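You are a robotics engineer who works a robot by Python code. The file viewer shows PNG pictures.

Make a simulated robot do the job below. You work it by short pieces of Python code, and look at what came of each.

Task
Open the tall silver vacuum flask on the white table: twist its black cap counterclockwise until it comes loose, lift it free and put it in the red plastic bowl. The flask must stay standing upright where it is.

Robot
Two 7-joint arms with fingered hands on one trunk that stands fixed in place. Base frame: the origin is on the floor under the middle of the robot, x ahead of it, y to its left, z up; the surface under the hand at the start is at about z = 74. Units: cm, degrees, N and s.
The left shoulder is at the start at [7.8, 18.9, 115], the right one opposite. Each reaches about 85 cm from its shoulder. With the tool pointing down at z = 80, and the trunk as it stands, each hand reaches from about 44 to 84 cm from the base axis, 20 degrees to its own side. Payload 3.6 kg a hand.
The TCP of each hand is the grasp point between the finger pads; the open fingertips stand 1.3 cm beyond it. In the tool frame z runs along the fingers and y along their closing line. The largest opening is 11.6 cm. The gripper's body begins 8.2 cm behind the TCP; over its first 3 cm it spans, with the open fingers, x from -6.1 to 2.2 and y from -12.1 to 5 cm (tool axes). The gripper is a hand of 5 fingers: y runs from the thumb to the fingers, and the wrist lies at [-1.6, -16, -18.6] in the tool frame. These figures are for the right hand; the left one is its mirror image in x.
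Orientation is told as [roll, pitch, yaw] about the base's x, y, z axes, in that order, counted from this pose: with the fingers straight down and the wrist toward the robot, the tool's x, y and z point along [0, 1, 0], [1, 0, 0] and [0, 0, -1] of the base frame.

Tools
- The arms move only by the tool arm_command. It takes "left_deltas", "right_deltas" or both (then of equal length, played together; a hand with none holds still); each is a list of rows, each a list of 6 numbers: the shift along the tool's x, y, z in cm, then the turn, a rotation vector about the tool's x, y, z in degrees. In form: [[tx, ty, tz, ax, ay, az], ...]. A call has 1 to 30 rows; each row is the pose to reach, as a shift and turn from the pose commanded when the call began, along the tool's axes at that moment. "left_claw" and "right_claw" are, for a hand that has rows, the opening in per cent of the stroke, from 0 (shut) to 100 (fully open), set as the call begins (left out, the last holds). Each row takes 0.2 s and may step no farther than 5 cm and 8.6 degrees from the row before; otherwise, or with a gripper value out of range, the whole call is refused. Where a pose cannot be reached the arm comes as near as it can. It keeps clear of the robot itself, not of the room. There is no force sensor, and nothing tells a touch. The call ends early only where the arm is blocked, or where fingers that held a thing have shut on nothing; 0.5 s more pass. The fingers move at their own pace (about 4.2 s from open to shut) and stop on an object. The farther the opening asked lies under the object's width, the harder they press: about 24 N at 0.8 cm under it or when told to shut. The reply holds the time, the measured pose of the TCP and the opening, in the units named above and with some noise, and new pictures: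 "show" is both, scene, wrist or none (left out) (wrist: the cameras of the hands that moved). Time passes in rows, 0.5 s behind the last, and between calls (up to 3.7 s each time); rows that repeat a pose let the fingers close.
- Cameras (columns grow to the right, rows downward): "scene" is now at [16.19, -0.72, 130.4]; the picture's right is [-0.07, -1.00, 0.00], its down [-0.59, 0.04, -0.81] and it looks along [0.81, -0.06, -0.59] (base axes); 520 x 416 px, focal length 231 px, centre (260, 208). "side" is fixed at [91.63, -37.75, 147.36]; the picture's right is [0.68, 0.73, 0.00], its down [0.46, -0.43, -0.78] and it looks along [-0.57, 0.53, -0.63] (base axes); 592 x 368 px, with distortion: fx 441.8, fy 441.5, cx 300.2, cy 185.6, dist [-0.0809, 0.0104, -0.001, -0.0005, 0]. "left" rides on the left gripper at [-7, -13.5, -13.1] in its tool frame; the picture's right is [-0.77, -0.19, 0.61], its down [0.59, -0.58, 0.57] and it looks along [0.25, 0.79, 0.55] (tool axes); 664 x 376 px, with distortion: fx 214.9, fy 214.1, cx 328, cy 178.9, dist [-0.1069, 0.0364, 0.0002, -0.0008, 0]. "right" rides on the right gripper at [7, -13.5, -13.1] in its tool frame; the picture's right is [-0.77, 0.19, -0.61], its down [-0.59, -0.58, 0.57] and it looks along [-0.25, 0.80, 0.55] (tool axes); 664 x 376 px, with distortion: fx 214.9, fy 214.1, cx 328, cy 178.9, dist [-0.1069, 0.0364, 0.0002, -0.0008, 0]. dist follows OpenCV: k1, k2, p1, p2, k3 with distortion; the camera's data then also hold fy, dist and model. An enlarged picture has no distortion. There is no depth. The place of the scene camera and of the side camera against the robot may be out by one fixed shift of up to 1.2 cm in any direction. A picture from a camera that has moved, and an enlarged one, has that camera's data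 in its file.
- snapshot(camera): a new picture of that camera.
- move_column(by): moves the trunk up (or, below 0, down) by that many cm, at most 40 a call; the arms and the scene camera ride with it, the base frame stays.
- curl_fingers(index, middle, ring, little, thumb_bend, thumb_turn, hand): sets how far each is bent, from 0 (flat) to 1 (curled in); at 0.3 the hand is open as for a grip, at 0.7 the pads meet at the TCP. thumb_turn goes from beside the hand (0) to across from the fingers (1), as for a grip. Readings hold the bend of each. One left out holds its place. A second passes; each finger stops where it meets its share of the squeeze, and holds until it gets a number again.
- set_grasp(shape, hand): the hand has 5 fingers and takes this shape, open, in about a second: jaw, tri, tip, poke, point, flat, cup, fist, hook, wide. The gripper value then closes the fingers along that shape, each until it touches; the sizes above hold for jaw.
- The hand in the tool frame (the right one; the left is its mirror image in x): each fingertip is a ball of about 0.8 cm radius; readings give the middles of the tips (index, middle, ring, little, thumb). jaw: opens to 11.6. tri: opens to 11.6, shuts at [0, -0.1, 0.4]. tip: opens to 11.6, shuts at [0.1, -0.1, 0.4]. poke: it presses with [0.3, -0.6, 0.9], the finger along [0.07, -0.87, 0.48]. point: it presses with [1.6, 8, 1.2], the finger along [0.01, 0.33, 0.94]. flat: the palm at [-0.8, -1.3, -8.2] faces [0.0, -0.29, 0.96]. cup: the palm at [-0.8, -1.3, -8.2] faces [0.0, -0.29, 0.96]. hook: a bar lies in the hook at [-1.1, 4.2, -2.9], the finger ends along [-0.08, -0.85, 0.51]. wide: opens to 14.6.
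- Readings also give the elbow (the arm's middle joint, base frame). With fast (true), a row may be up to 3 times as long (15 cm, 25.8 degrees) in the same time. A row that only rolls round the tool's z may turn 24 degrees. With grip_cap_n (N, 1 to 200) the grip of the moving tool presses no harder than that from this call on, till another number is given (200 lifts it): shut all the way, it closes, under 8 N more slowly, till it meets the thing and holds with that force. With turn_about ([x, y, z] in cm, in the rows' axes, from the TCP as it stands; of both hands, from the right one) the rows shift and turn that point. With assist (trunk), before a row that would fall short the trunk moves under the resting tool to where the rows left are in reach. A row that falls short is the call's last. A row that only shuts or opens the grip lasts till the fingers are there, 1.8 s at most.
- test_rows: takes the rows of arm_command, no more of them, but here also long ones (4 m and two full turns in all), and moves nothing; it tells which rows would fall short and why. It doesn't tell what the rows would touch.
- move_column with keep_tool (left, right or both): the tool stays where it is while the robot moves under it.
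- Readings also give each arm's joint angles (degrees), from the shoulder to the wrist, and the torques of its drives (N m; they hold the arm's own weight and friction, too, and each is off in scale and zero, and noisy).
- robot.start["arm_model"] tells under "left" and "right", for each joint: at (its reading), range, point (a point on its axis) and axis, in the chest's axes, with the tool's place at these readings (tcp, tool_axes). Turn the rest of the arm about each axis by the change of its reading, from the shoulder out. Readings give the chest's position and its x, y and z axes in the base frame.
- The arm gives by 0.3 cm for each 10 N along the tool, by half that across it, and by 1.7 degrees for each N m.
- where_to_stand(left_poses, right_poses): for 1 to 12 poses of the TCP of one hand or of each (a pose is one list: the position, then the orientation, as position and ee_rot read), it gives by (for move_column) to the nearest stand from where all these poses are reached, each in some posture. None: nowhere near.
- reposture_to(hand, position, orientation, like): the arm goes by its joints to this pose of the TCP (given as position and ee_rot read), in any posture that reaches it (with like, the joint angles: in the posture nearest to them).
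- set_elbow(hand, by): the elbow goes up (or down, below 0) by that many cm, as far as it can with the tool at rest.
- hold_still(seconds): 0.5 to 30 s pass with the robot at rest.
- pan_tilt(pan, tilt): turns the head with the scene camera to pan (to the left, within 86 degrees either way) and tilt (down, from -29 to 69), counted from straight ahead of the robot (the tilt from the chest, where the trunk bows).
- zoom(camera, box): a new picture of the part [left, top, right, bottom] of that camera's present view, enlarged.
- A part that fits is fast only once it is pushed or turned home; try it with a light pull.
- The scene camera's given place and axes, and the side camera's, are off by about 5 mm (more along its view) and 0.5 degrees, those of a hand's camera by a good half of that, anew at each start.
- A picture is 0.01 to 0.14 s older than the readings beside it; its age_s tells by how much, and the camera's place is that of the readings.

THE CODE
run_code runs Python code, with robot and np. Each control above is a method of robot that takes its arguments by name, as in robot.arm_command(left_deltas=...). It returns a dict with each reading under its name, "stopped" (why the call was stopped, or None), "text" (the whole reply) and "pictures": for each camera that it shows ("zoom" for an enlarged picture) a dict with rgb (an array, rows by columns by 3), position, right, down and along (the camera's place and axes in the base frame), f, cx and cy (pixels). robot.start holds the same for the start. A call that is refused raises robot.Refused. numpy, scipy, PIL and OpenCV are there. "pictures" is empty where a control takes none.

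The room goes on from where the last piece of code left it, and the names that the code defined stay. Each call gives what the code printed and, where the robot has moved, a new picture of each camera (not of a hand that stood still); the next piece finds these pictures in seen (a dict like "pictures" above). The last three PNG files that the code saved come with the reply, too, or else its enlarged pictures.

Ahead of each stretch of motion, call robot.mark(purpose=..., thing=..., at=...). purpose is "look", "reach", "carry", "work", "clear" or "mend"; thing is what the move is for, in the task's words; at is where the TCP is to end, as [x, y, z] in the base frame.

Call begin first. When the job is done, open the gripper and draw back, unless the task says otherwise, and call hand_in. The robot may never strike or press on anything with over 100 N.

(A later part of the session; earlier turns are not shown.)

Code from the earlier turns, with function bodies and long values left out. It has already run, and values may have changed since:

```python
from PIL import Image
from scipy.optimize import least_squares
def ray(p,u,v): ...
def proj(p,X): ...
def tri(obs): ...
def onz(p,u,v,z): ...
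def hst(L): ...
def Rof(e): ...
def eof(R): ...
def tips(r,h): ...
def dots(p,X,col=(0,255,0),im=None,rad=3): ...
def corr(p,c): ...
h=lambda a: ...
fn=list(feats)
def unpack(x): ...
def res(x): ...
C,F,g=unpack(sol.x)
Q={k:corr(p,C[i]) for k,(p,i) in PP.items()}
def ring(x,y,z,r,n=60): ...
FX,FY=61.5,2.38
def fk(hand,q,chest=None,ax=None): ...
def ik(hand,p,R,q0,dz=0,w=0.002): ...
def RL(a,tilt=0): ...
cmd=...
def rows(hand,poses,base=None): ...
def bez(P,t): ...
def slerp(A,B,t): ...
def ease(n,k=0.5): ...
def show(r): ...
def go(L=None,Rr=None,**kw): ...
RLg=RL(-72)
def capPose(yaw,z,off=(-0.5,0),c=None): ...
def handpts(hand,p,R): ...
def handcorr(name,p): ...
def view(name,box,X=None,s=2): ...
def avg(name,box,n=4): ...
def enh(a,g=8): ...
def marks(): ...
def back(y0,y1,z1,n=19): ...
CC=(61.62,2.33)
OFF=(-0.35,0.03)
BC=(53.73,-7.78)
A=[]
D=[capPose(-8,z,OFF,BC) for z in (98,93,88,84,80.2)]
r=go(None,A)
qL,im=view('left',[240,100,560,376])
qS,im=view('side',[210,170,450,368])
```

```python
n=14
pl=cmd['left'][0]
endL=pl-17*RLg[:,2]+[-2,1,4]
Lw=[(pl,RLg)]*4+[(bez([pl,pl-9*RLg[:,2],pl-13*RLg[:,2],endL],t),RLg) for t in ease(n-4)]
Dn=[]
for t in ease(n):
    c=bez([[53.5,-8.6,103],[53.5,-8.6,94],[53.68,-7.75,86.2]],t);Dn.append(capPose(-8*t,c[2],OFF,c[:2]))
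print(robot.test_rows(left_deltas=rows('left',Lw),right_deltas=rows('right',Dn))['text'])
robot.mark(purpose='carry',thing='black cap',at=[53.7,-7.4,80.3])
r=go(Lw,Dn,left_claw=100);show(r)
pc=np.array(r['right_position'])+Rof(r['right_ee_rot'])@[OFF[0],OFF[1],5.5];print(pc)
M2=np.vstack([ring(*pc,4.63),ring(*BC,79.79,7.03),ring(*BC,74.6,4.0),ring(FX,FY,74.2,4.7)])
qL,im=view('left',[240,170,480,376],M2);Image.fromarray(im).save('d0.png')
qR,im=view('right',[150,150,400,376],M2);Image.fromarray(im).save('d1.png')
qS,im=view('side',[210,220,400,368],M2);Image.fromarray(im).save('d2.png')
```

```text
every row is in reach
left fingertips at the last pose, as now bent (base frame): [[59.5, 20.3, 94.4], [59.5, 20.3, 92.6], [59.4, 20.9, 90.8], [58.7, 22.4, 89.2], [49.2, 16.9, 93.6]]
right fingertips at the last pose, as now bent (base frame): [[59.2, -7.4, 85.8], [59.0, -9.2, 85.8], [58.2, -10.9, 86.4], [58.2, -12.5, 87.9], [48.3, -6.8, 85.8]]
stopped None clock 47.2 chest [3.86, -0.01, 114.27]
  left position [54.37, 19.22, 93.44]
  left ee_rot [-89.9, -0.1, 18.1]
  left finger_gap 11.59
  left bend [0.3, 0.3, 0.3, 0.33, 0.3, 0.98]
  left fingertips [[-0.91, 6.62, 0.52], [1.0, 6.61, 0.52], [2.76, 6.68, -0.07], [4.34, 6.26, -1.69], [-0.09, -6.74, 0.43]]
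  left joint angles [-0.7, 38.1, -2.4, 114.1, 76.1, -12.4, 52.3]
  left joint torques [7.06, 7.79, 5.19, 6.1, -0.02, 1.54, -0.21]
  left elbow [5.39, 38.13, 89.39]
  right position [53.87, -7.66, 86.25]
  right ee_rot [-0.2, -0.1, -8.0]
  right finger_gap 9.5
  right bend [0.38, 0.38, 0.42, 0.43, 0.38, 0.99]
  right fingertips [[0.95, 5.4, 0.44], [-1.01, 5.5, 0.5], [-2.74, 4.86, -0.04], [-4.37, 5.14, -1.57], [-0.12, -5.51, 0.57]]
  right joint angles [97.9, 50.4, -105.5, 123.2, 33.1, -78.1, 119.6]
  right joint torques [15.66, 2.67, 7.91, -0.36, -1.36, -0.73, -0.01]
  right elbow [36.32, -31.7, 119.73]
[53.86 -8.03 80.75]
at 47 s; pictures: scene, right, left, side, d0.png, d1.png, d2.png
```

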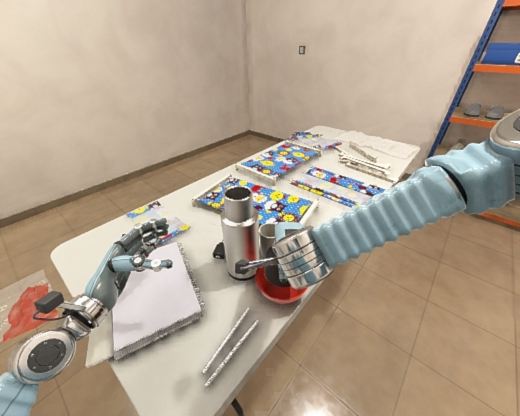

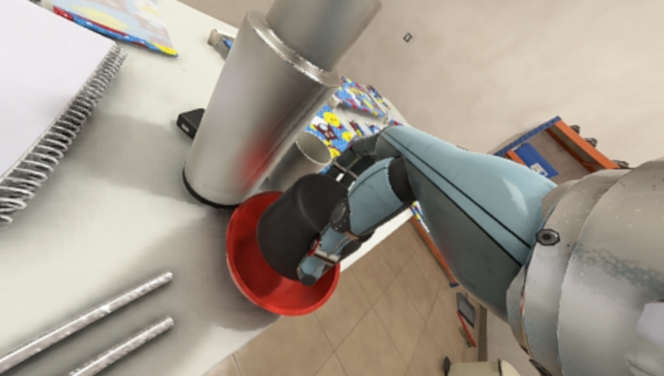

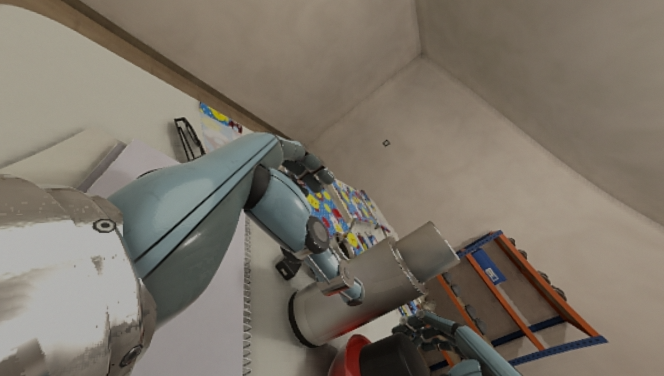

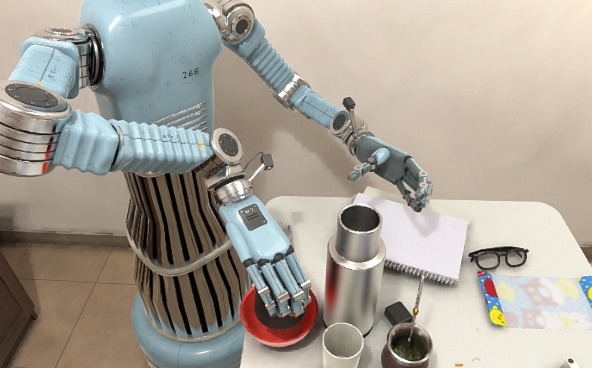

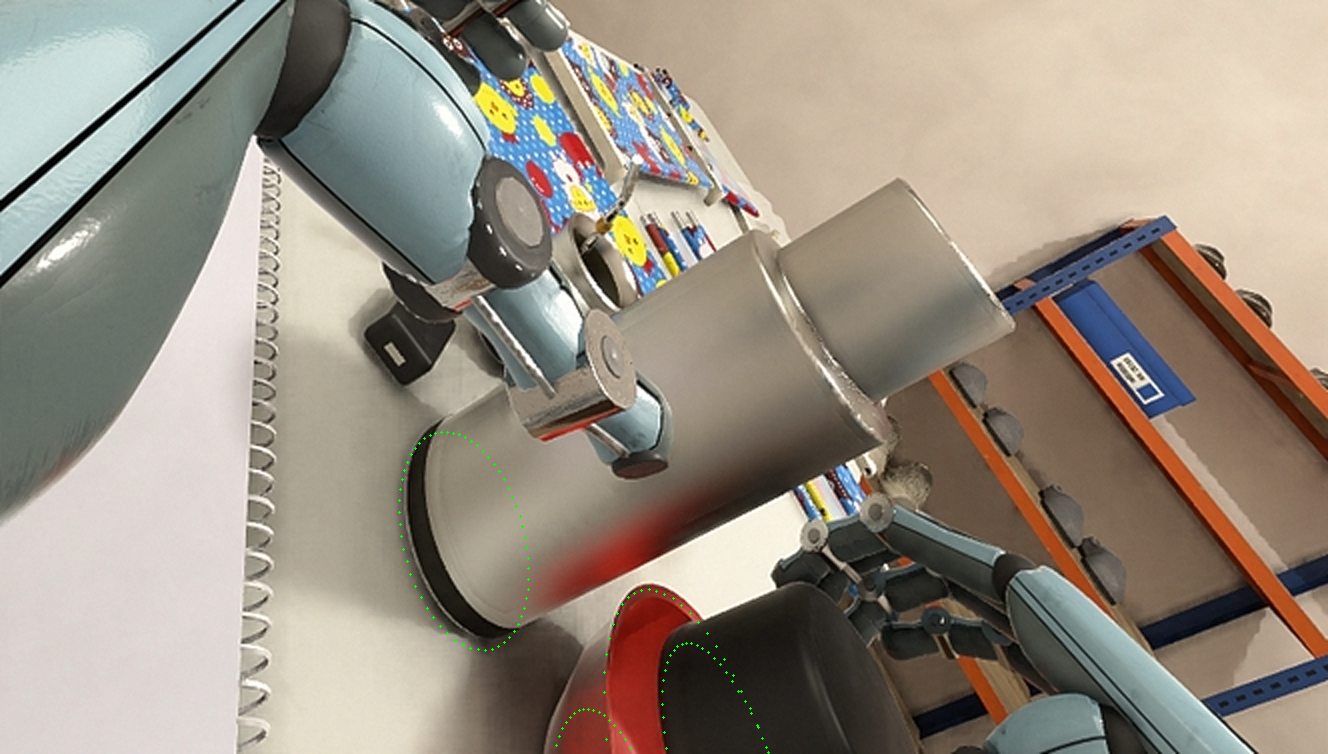

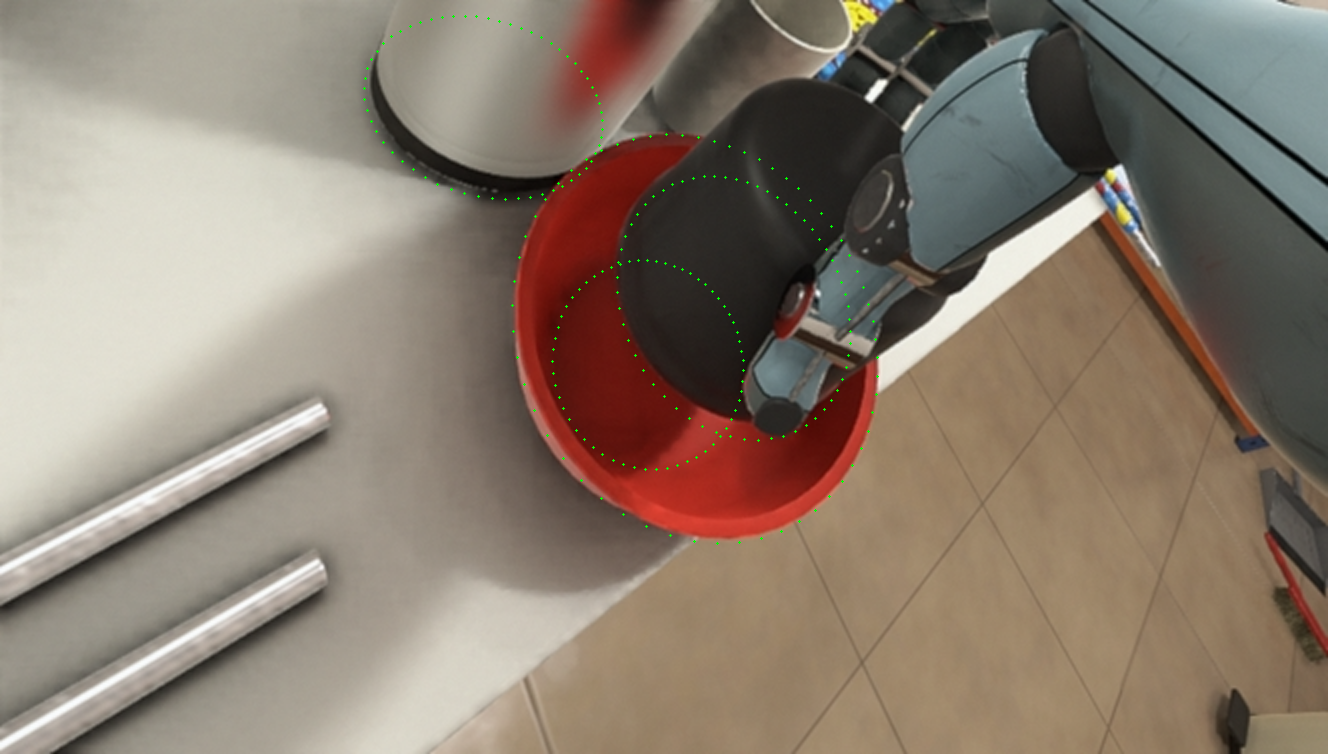

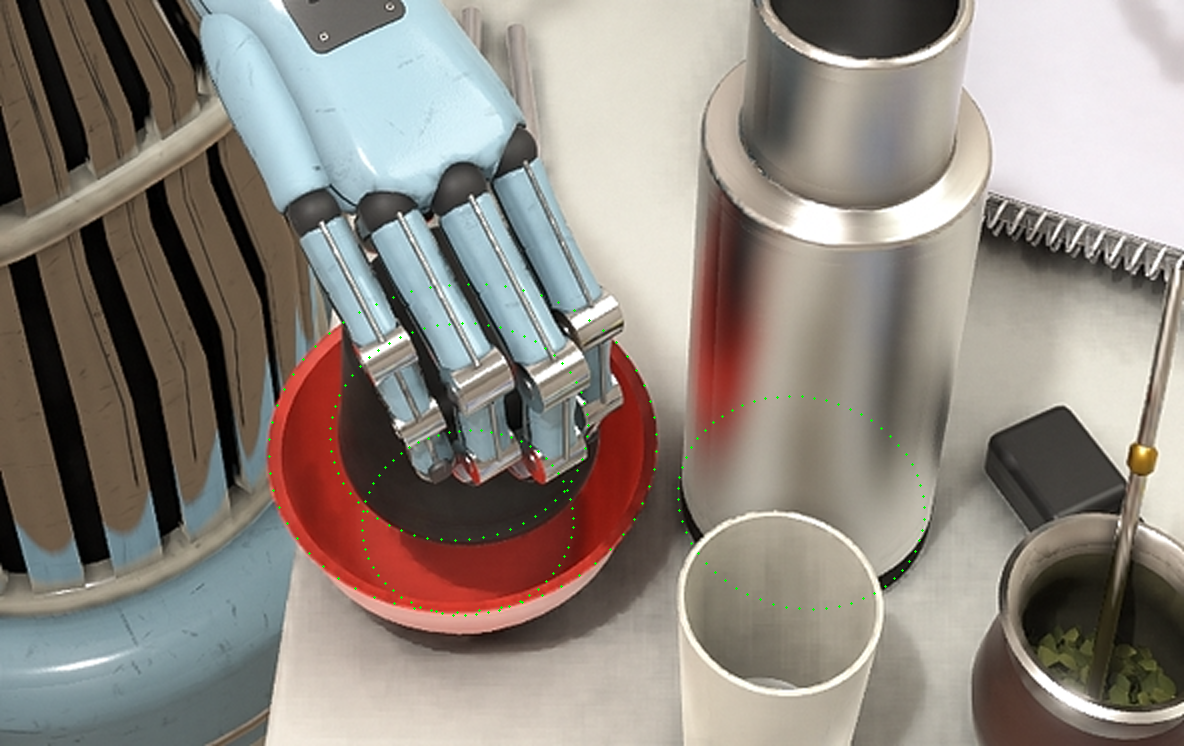

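```python
def fitc(obs,x0,r=None):
    def f(x): return [np.hypot(*(onz(q,u,v,x[2])[:2]-x[:2]))-(x[3] if r is None else r) for q,u,v in obs]
    s=least_squares(f,x0);return s.x,s.fun
capo=[(qR,620,265),(qR,640,345),(qR,700,405),(qR,740,419),(qS,339,430),(qS,370,505),(qS,470,545),(qS,560,515),(qS,597,455),(qL,659,665),(qL,685,624),(qL,668,735)]
bo=[(qR,517,310),(qR,660,134),(qR,877,385),(qR,730,539),(qR,560,185),(qS,269,455),(qS,658,440),(qS,465,611),(qL,650,585),(qL,607,660)]
cf=fitc(capo,[*pc,4.6]);bf=fitc(bo,[*BC,79.8,7]);print(cf,bf)
# outer profile bound from silhouette rays
for q,pts in ((qL,[(548,748),(560,695),(580,650),(600,618)]),(qS,[(465,634)]),(Q[1],[(312,384)])):
    for u,v in pts:
        print([ (z,round(float(np.hypot(*(onz(q,u,v,z)[:2]-bf[0][:2]))),2)) for z in (74.3,75,75.5,76,76.5,77,78,79)])
for k,pts in ((3,[(805,500),(930,432),(1120,560),(1020,622)]),(4,[(540,590),(650,515),(718,570),(610,660)])):
    print([np.hypot(*(onz(Q[k],h(u),h(v),74.7)[:2]-BC)).round(2) for u,v in pts])
```

```text
(array([54.37, -7.86, 80.99,  4.72]), array([-0.07,  0.04,  0.03, -0.01,  0.05, -0.06,  0.  ,  0.04, -0.1 ,  0.19,  0.01, -0.12])) (array([53.83, -7.81, 79.87,  7.01]), array([-0.02, -0.05, -0.04,  0.03, -0.06,  0.04,  0.03, -0.05,  0.1 ,  0.01]))
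[(74.3, 4.15), (75, 4.83), (75.5, 5.37), (76, 5.94), (76.5, 6.53), (77, 7.14), (78, 8.39), (79, 9.67)]
[(74.3, 4.76), (75, 5.01), (75.5, 5.29), (76, 5.66), (76.5, 6.08), (77, 6.56), (78, 7.64), (79, 8.82)]
[(74.3, 6.32), (75, 6.03), (75.5, 5.93), (76, 5.93), (76.5, 6.04), (77, 6.23), (78, 6.88), (79, 7.78)]
[(74.3, 8.44), (75, 7.79), (75.5, 7.4), (76, 7.08), (76.5, 6.86), (77, 6.72), (78, 6.75), (79, 7.18)]
[(74.3, 4.49), (75, 4.9), (75.5, 5.2), (76, 5.5), (76.5, 5.8), (77, 6.1), (78, 6.7), (79, 7.29)]
[(74.3, 4.59), (75, 5.01), (75.5, 5.32), (76, 5.62), (76.5, 5.92), (77, 6.22), (78, 6.83), (79, 7.44)]
[np.float64(4.02), np.float64(4.07), np.float64(4.08), np.float64(4.13)]
[np.float64(4.15), np.float64(3.97), np.float64(4.17), np.float64(4.16)]
at 47 s; pictures: none, as the robot has not moved
```

```python
p0,Rc=cmd['right']
d=np.array([-0.38,0.06,-5.38])
Dn2=[(p0+np.array([d[0]*min(1,2*t),d[1]*min(1,2*t),d[2]*t]),Rc) for t in (0.15,0.38,0.62,0.82,0.94,1.0)]
robot.mark(purpose='carry',thing='black cap',at=[float(v) for v in Dn2[-1][0]])
r=go(None,Dn2);show(r)
assert not r['stopped']
qR,im=view('right',[150,130,400,356]);Image.fromarray(im).save('d0.png')
robot.mark(purpose='clear',thing='black cap',at=[50.,-19.,100.])
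r=go(None,[Dn2[-1]],right_claw=87);show(r)
qR,im=view('right',[150,130,400,356]);Image.fromarray(im).save('d1.png')
qS,im=view('side',[210,220,400,368],M2[60:120]);Image.fromarray(im).save('d2.png')
```

```text
stopped None clock 48.7 chest [3.86, -0.01, 114.28]
  left position [54.42, 19.24, 93.47]
  left ee_rot [-89.9, 0.0, 18.0]
  left finger_gap 11.59
  left bend [0.3, 0.3, 0.3, 0.33, 0.3, 0.98]
  left fingertips [[-0.91, 6.62, 0.52], [1.0, 6.61, 0.52], [2.76, 6.68, -0.07], [4.34, 6.26, -1.69], [-0.09, -6.74, 0.43]]
  left joint angles [-0.6, 38.2, -2.5, 114.0, 76.4, -12.3, 52.1]
  left joint torques [6.68, 7.52, 5.34, 6.33, 0.1, 1.49, -0.26]
  left elbow [5.34, 38.31, 88.97]
  right position [53.34, -7.34, 80.83]
  right ee_rot [-0.2, -0.1, -8.0]
  right finger_gap 9.5
  right bend [0.38, 0.38, 0.42, 0.43, 0.38, 0.99]
  right fingertips [[0.95, 5.4, 0.44], [-1.01, 5.5, 0.5], [-2.74, 4.86, -0.04], [-4.37, 5.14, -1.57], [-0.12, -5.51, 0.57]]
  right joint angles [91.5, 45.8, -108.1, 119.0, 26.0, -78.1, 123.1]
  right joint torques [16.18, 3.38, 7.05, 0.32, -1.2, -0.75, -0.06]
  right elbow [37.03, -30.77, 115.61]
stopped None clock 49.8 chest [3.85, -0.01, 114.28]
  left position [54.41, 19.24, 93.48]
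  left ee_rot [-90.0, 0.0, 18.0]
  left finger_gap 11.59
  left bend [0.3, 0.3, 0.3, 0.33, 0.3, 0.98]
  left fingertips [[-0.91, 6.62, 0.52], [1.0, 6.61, 0.52], [2.76, 6.68, -0.07], [4.34, 6.26, -1.69], [-0.09, -6.74, 0.43]]
  left joint angles [-0.6, 38.2, -2.5, 114.0, 76.5, -12.2, 52.1]
  left joint torques [6.7, 7.12, 5.46, 6.23, 0.03, 1.43, -0.18]
  left elbow [5.16, 38.95, 89.39]
  right position [53.45, -7.29, 80.87]
  right ee_rot [-0.2, -0.1, -8.0]
  right finger_gap 9.75
  right bend [0.36, 0.36, 0.4, 0.41, 0.38, 0.99]
  right fingertips [[0.9, 5.74, 0.54], [-0.98, 5.71, 0.53], [-2.78, 5.17, 0.05], [-4.47, 5.41, -1.6], [-0.07, -6.13, 0.3]]
  right joint angles [91.6, 45.9, -108.1, 119.0, 26.1, -78.1, 123.0]
  right joint torques [15.58, 3.45, 6.65, 0.59, -1.01, -0.73, 0.0]
  right elbow [37.03, -30.77, 115.61]
at 50 s; pictures: scene, right, side, d0.png, d1.png, d2.png
```

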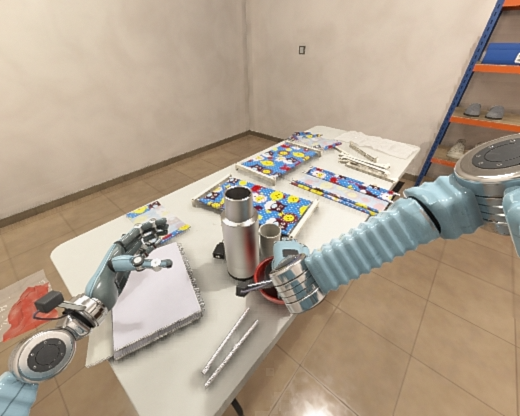

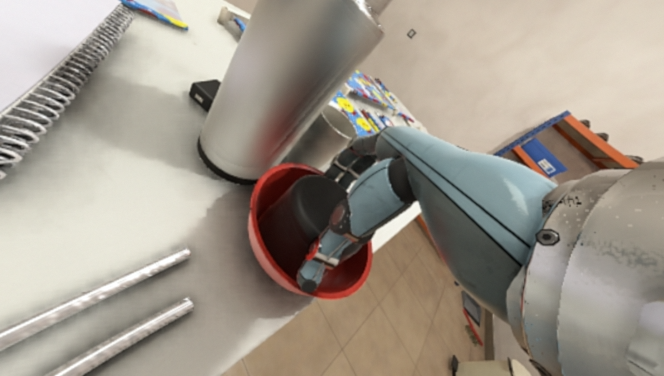

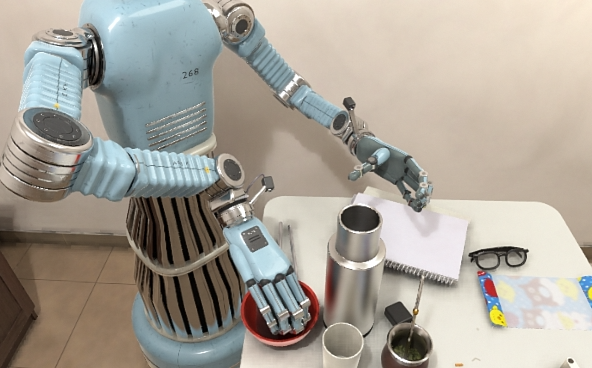

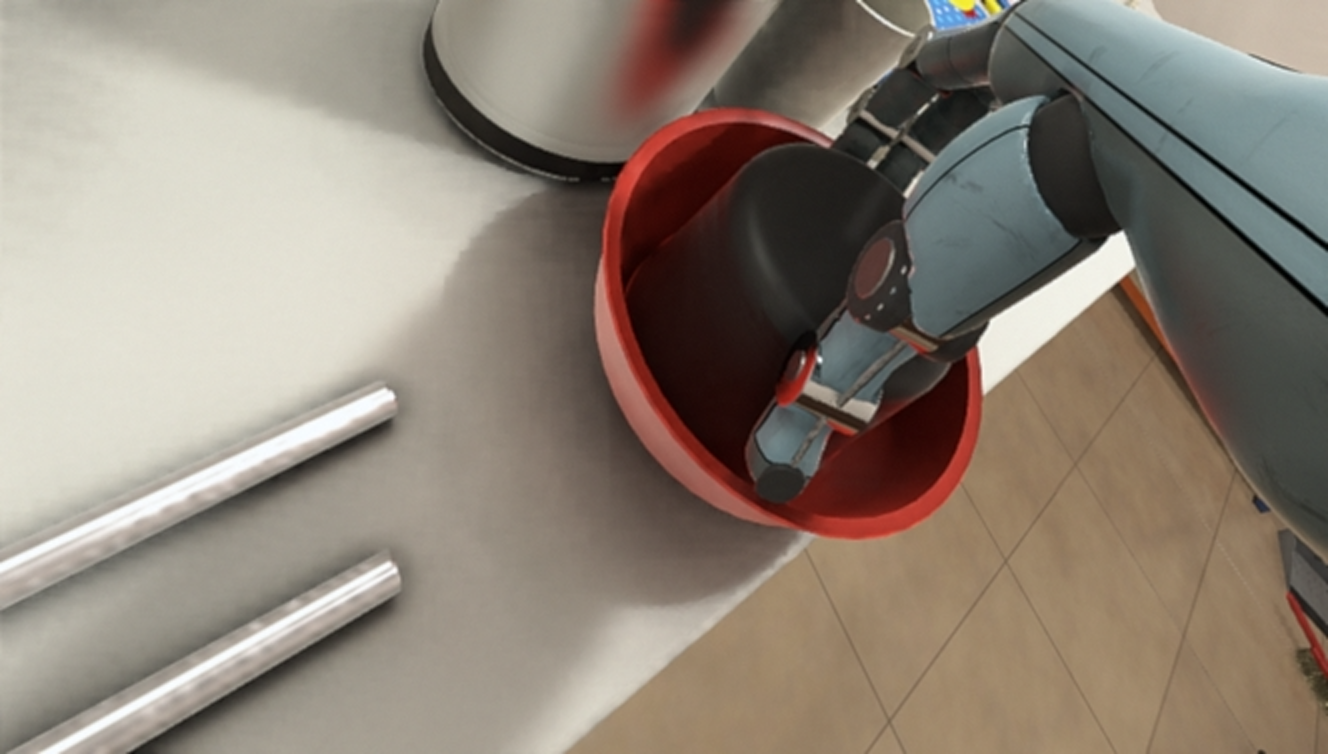

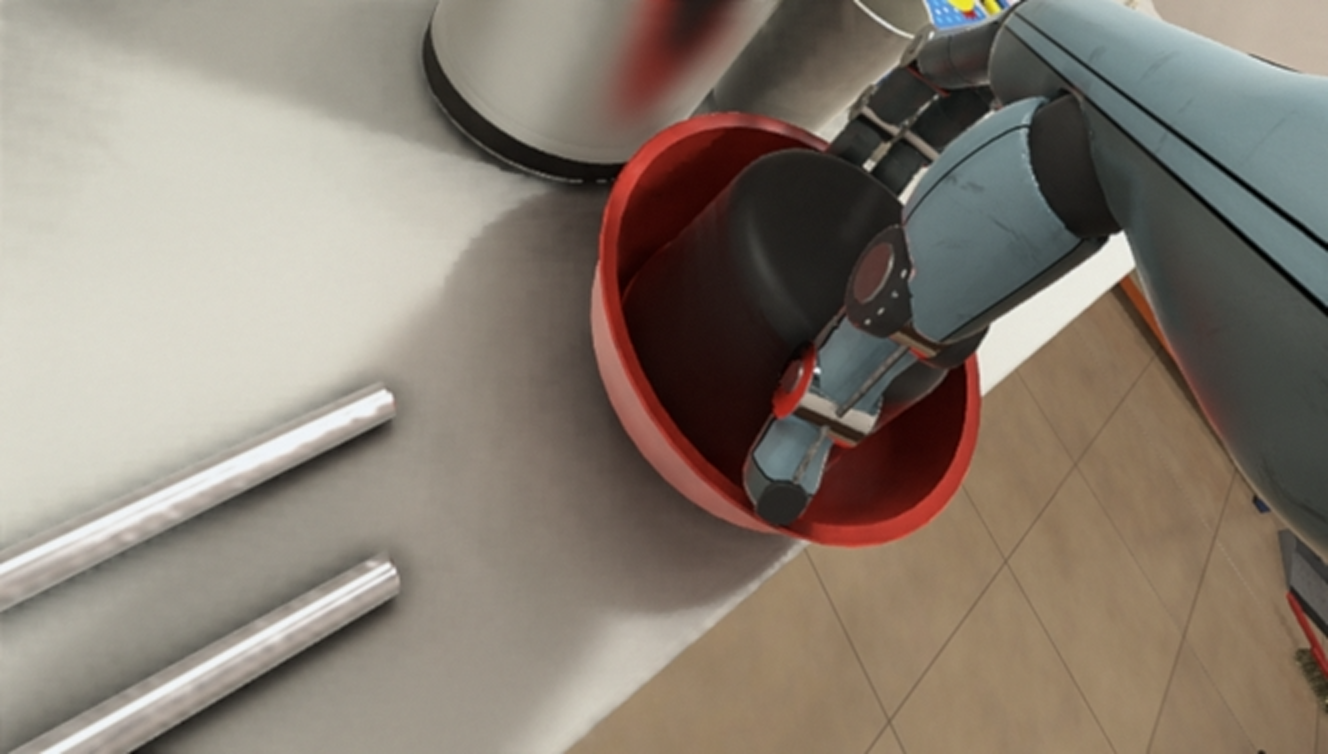

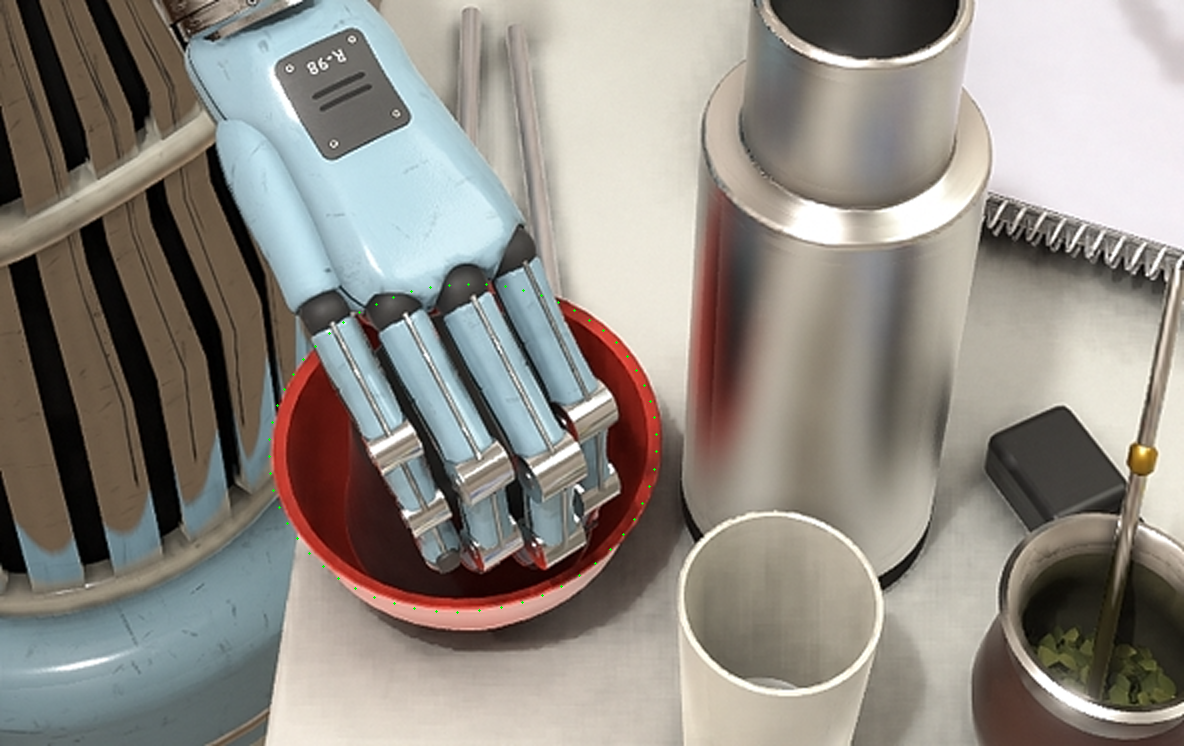

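```python
p0,Rc=cmd['right']
endR=np.array([49.,-20.,99.])
robot.mark(purpose='clear',thing='black cap',at=[float(v) for v in endR])
r=go(None,[(p0+[0,0,z],Rc) for z in (0.5,1.4,2.6,4.0)])
assert not r['stopped']
qR,im=view('right',[150,130,400,356]);Image.fromarray(im).save('d0.png')
print(r['right_finger_gap'],r['right_fingertips'])
```

```text
10.17 [[0.89, 5.8, 0.46], [-0.99, 5.76, 0.56], [-2.82, 5.93, 0.01], [-4.43, 6.18, -1.56], [-0.04, -5.86, 0.37]]
at 51 s; pictures: scene, right, side, d0.png
```

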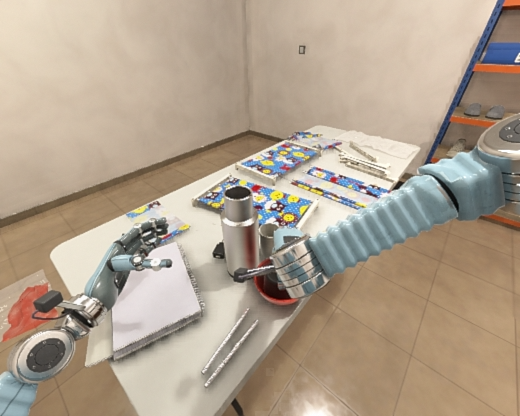

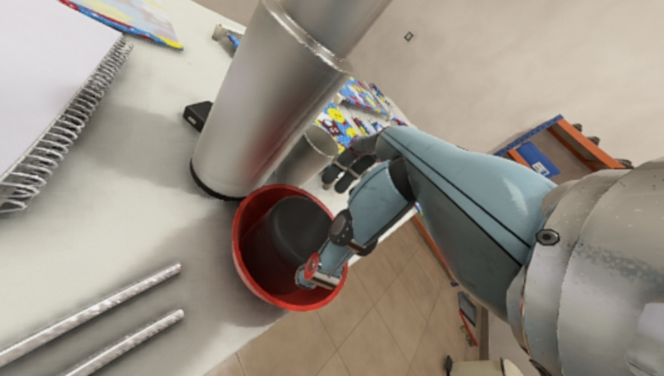

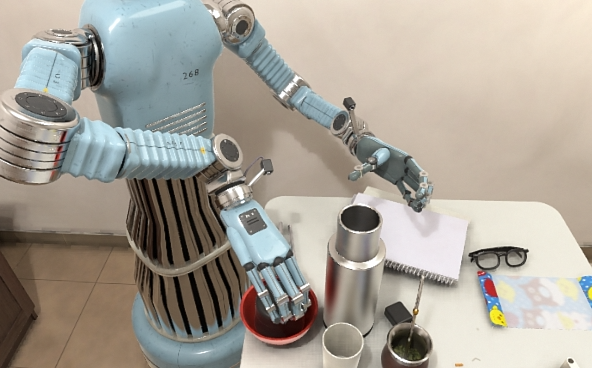

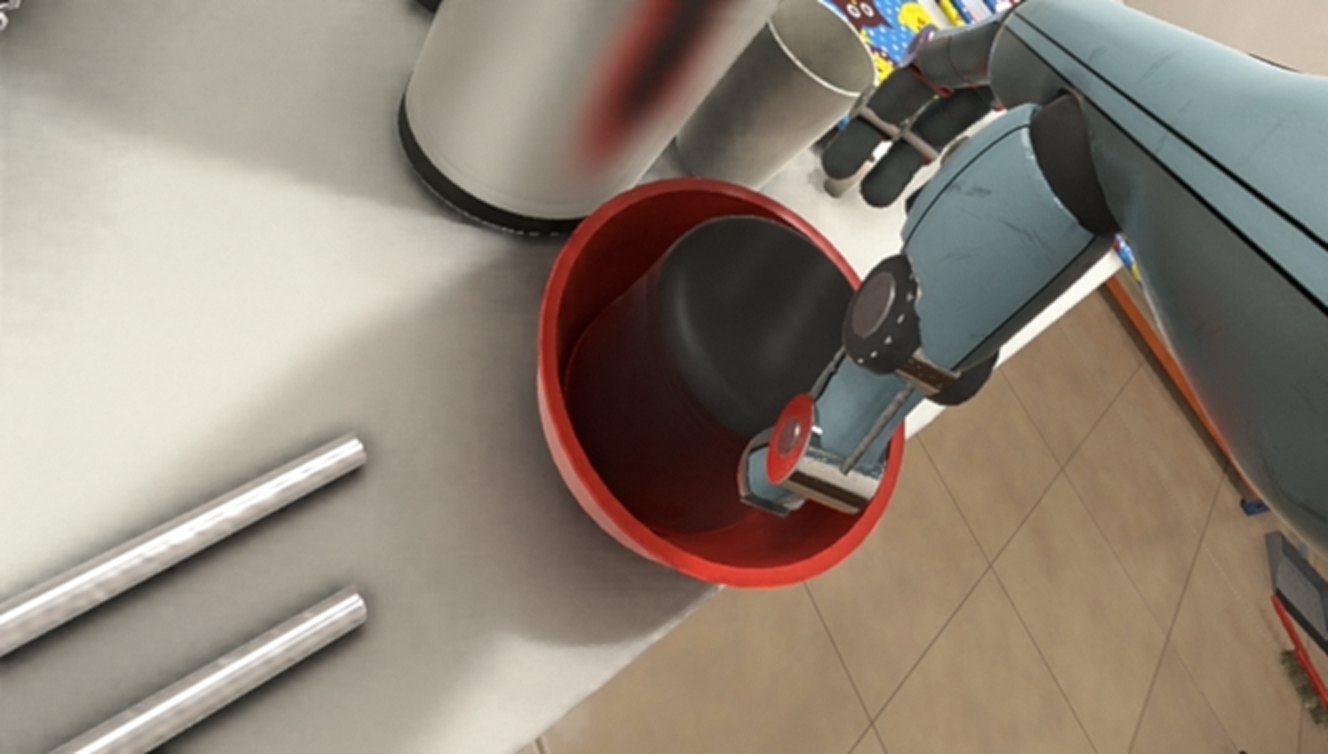

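```python
p0,Rc=cmd['right'];endR=np.array([53.,-22.,100.])
W=[(bez([p0,p0+[0,-2,9],endR],t),Rc) for t in ease(8)]
tt=robot.test_rows(right_deltas=rows('right',W))['text'];print(tt);assert tt.startswith('every row')
robot.mark(purpose='clear',thing='black cap',at=[float(v) for v in endR])
r=go(None,W,right_claw=100);show(r)
M3=np.vstack([ring(*BC,79.79,7.03),ring(FX,FY,74.2,4.7),ring(FX,FY,94.6,4.7),F[[fn.index('straw'),fn.index('cup'),fn.index('usb')]]])
qS,im=view('scene',[190,165,340,315],M3);Image.fromarray(im).save('d0.png')
qS,im=view('side',[230,180,450,368],M3);Image.fromarray(im).save('d1.png')
```

```text
every row is in reach
right fingertips at the last pose, as now bent (base frame): [[58.9, -22.0, 99.6], [58.6, -23.9, 99.6], [58.5, -25.7, 100.1], [58.5, -27.3, 101.7], [47.2, -21.3, 99.7]]
stopped None clock 53.4 chest [3.83, -0.03, 114.44]
  left position [54.36, 19.18, 93.44]
  left ee_rot [-90.0, 0.0, 18.0]
  left finger_gap 11.59
  left bend [0.3, 0.3, 0.3, 0.33, 0.3, 0.98]
  left fingertips [[-0.91, 6.62, 0.52], [1.0, 6.61, 0.52], [2.76, 6.68, -0.07], [4.34, 6.26, -1.69], [-0.09, -6.74, 0.43]]
  left joint angles [-0.6, 38.3, -2.7, 113.8, 76.7, -12.0, 51.8]
  left joint torques [6.48, 6.7, 5.82, 6.55, -0.04, 1.36, -0.13]
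  left elbow [5.34, 38.38, 89.56]
  right position [52.99, -22.06, 100.11]
  right ee_rot [-0.2, -0.2, -7.9]
  right finger_gap 11.62
  right bend [0.3, 0.3, 0.3, 0.31, 0.3, 0.98]
  right fingertips [[0.94, 6.6, 0.49], [-1.03, 6.55, 0.47], [-2.84, 6.68, 0.03], [-4.42, 6.61, -1.96], [0.01, -6.64, 0.4]]
  right joint angles [110.8, 88.1, -102.6, 133.5, 49.9, -63.9, 91.1]
  right joint torques [12.22, -0.74, 7.98, -1.95, -1.06, -0.02, -0.14]
  right elbow [21.54, -44.63, 127.27]
at 53 s; pictures: scene, right, side, d0.png, d1.png
```

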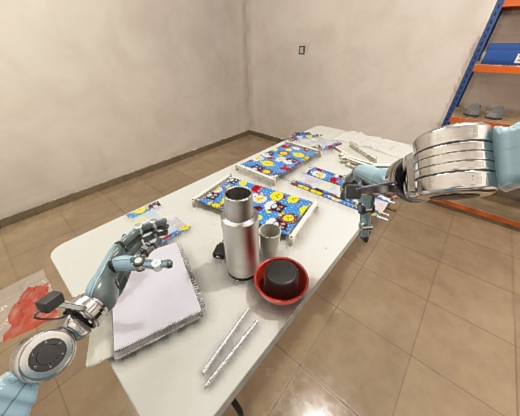

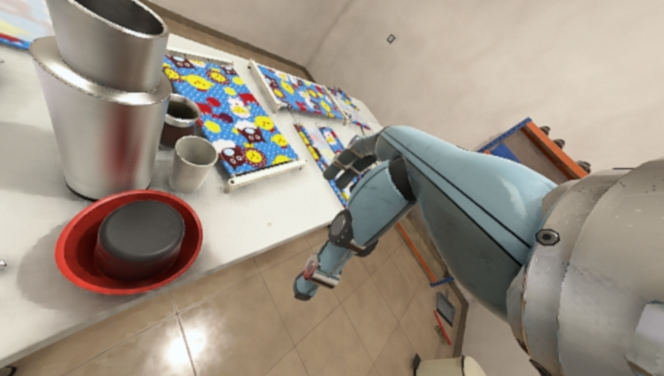

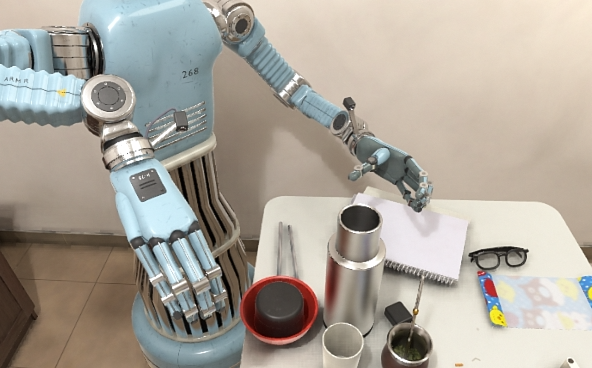

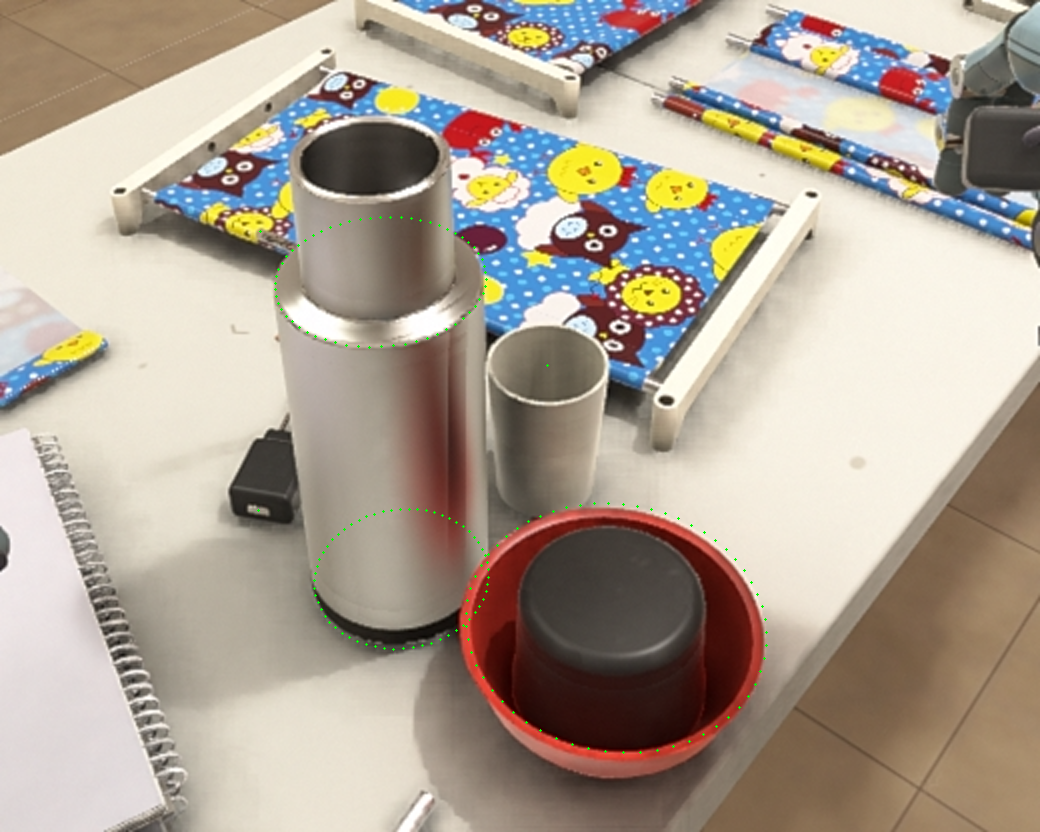

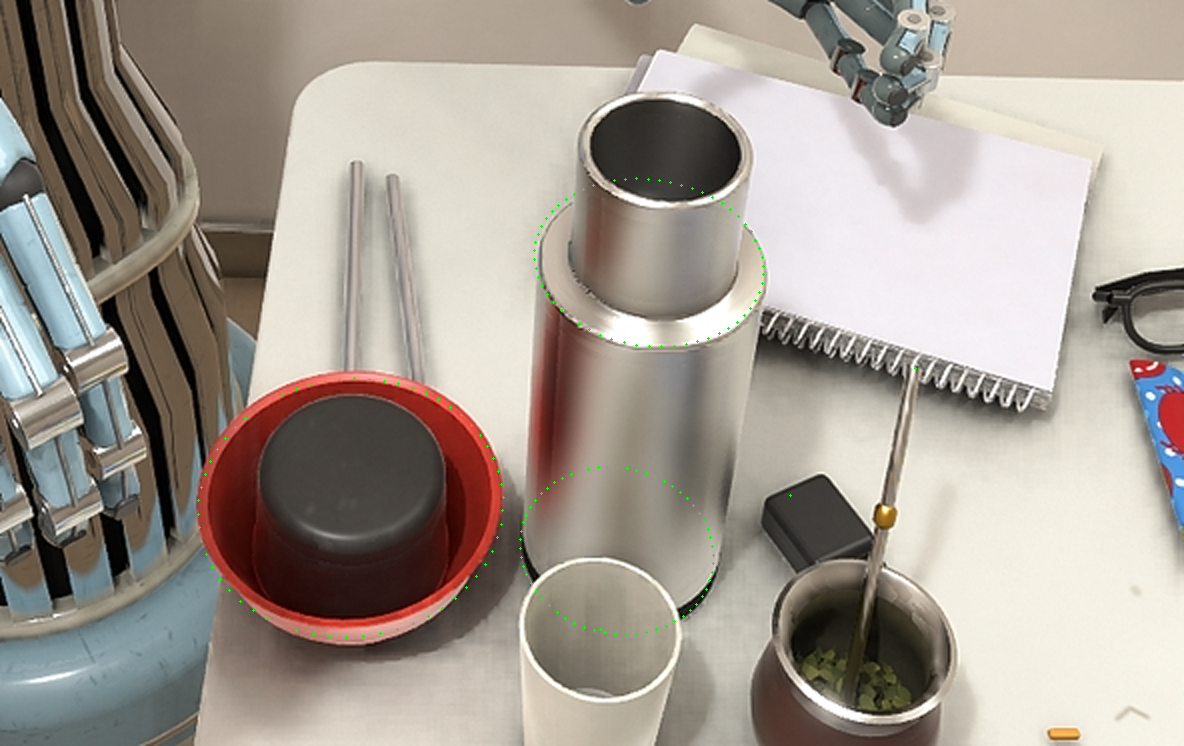

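Request:
hand_in()

```text
Handed in.
```

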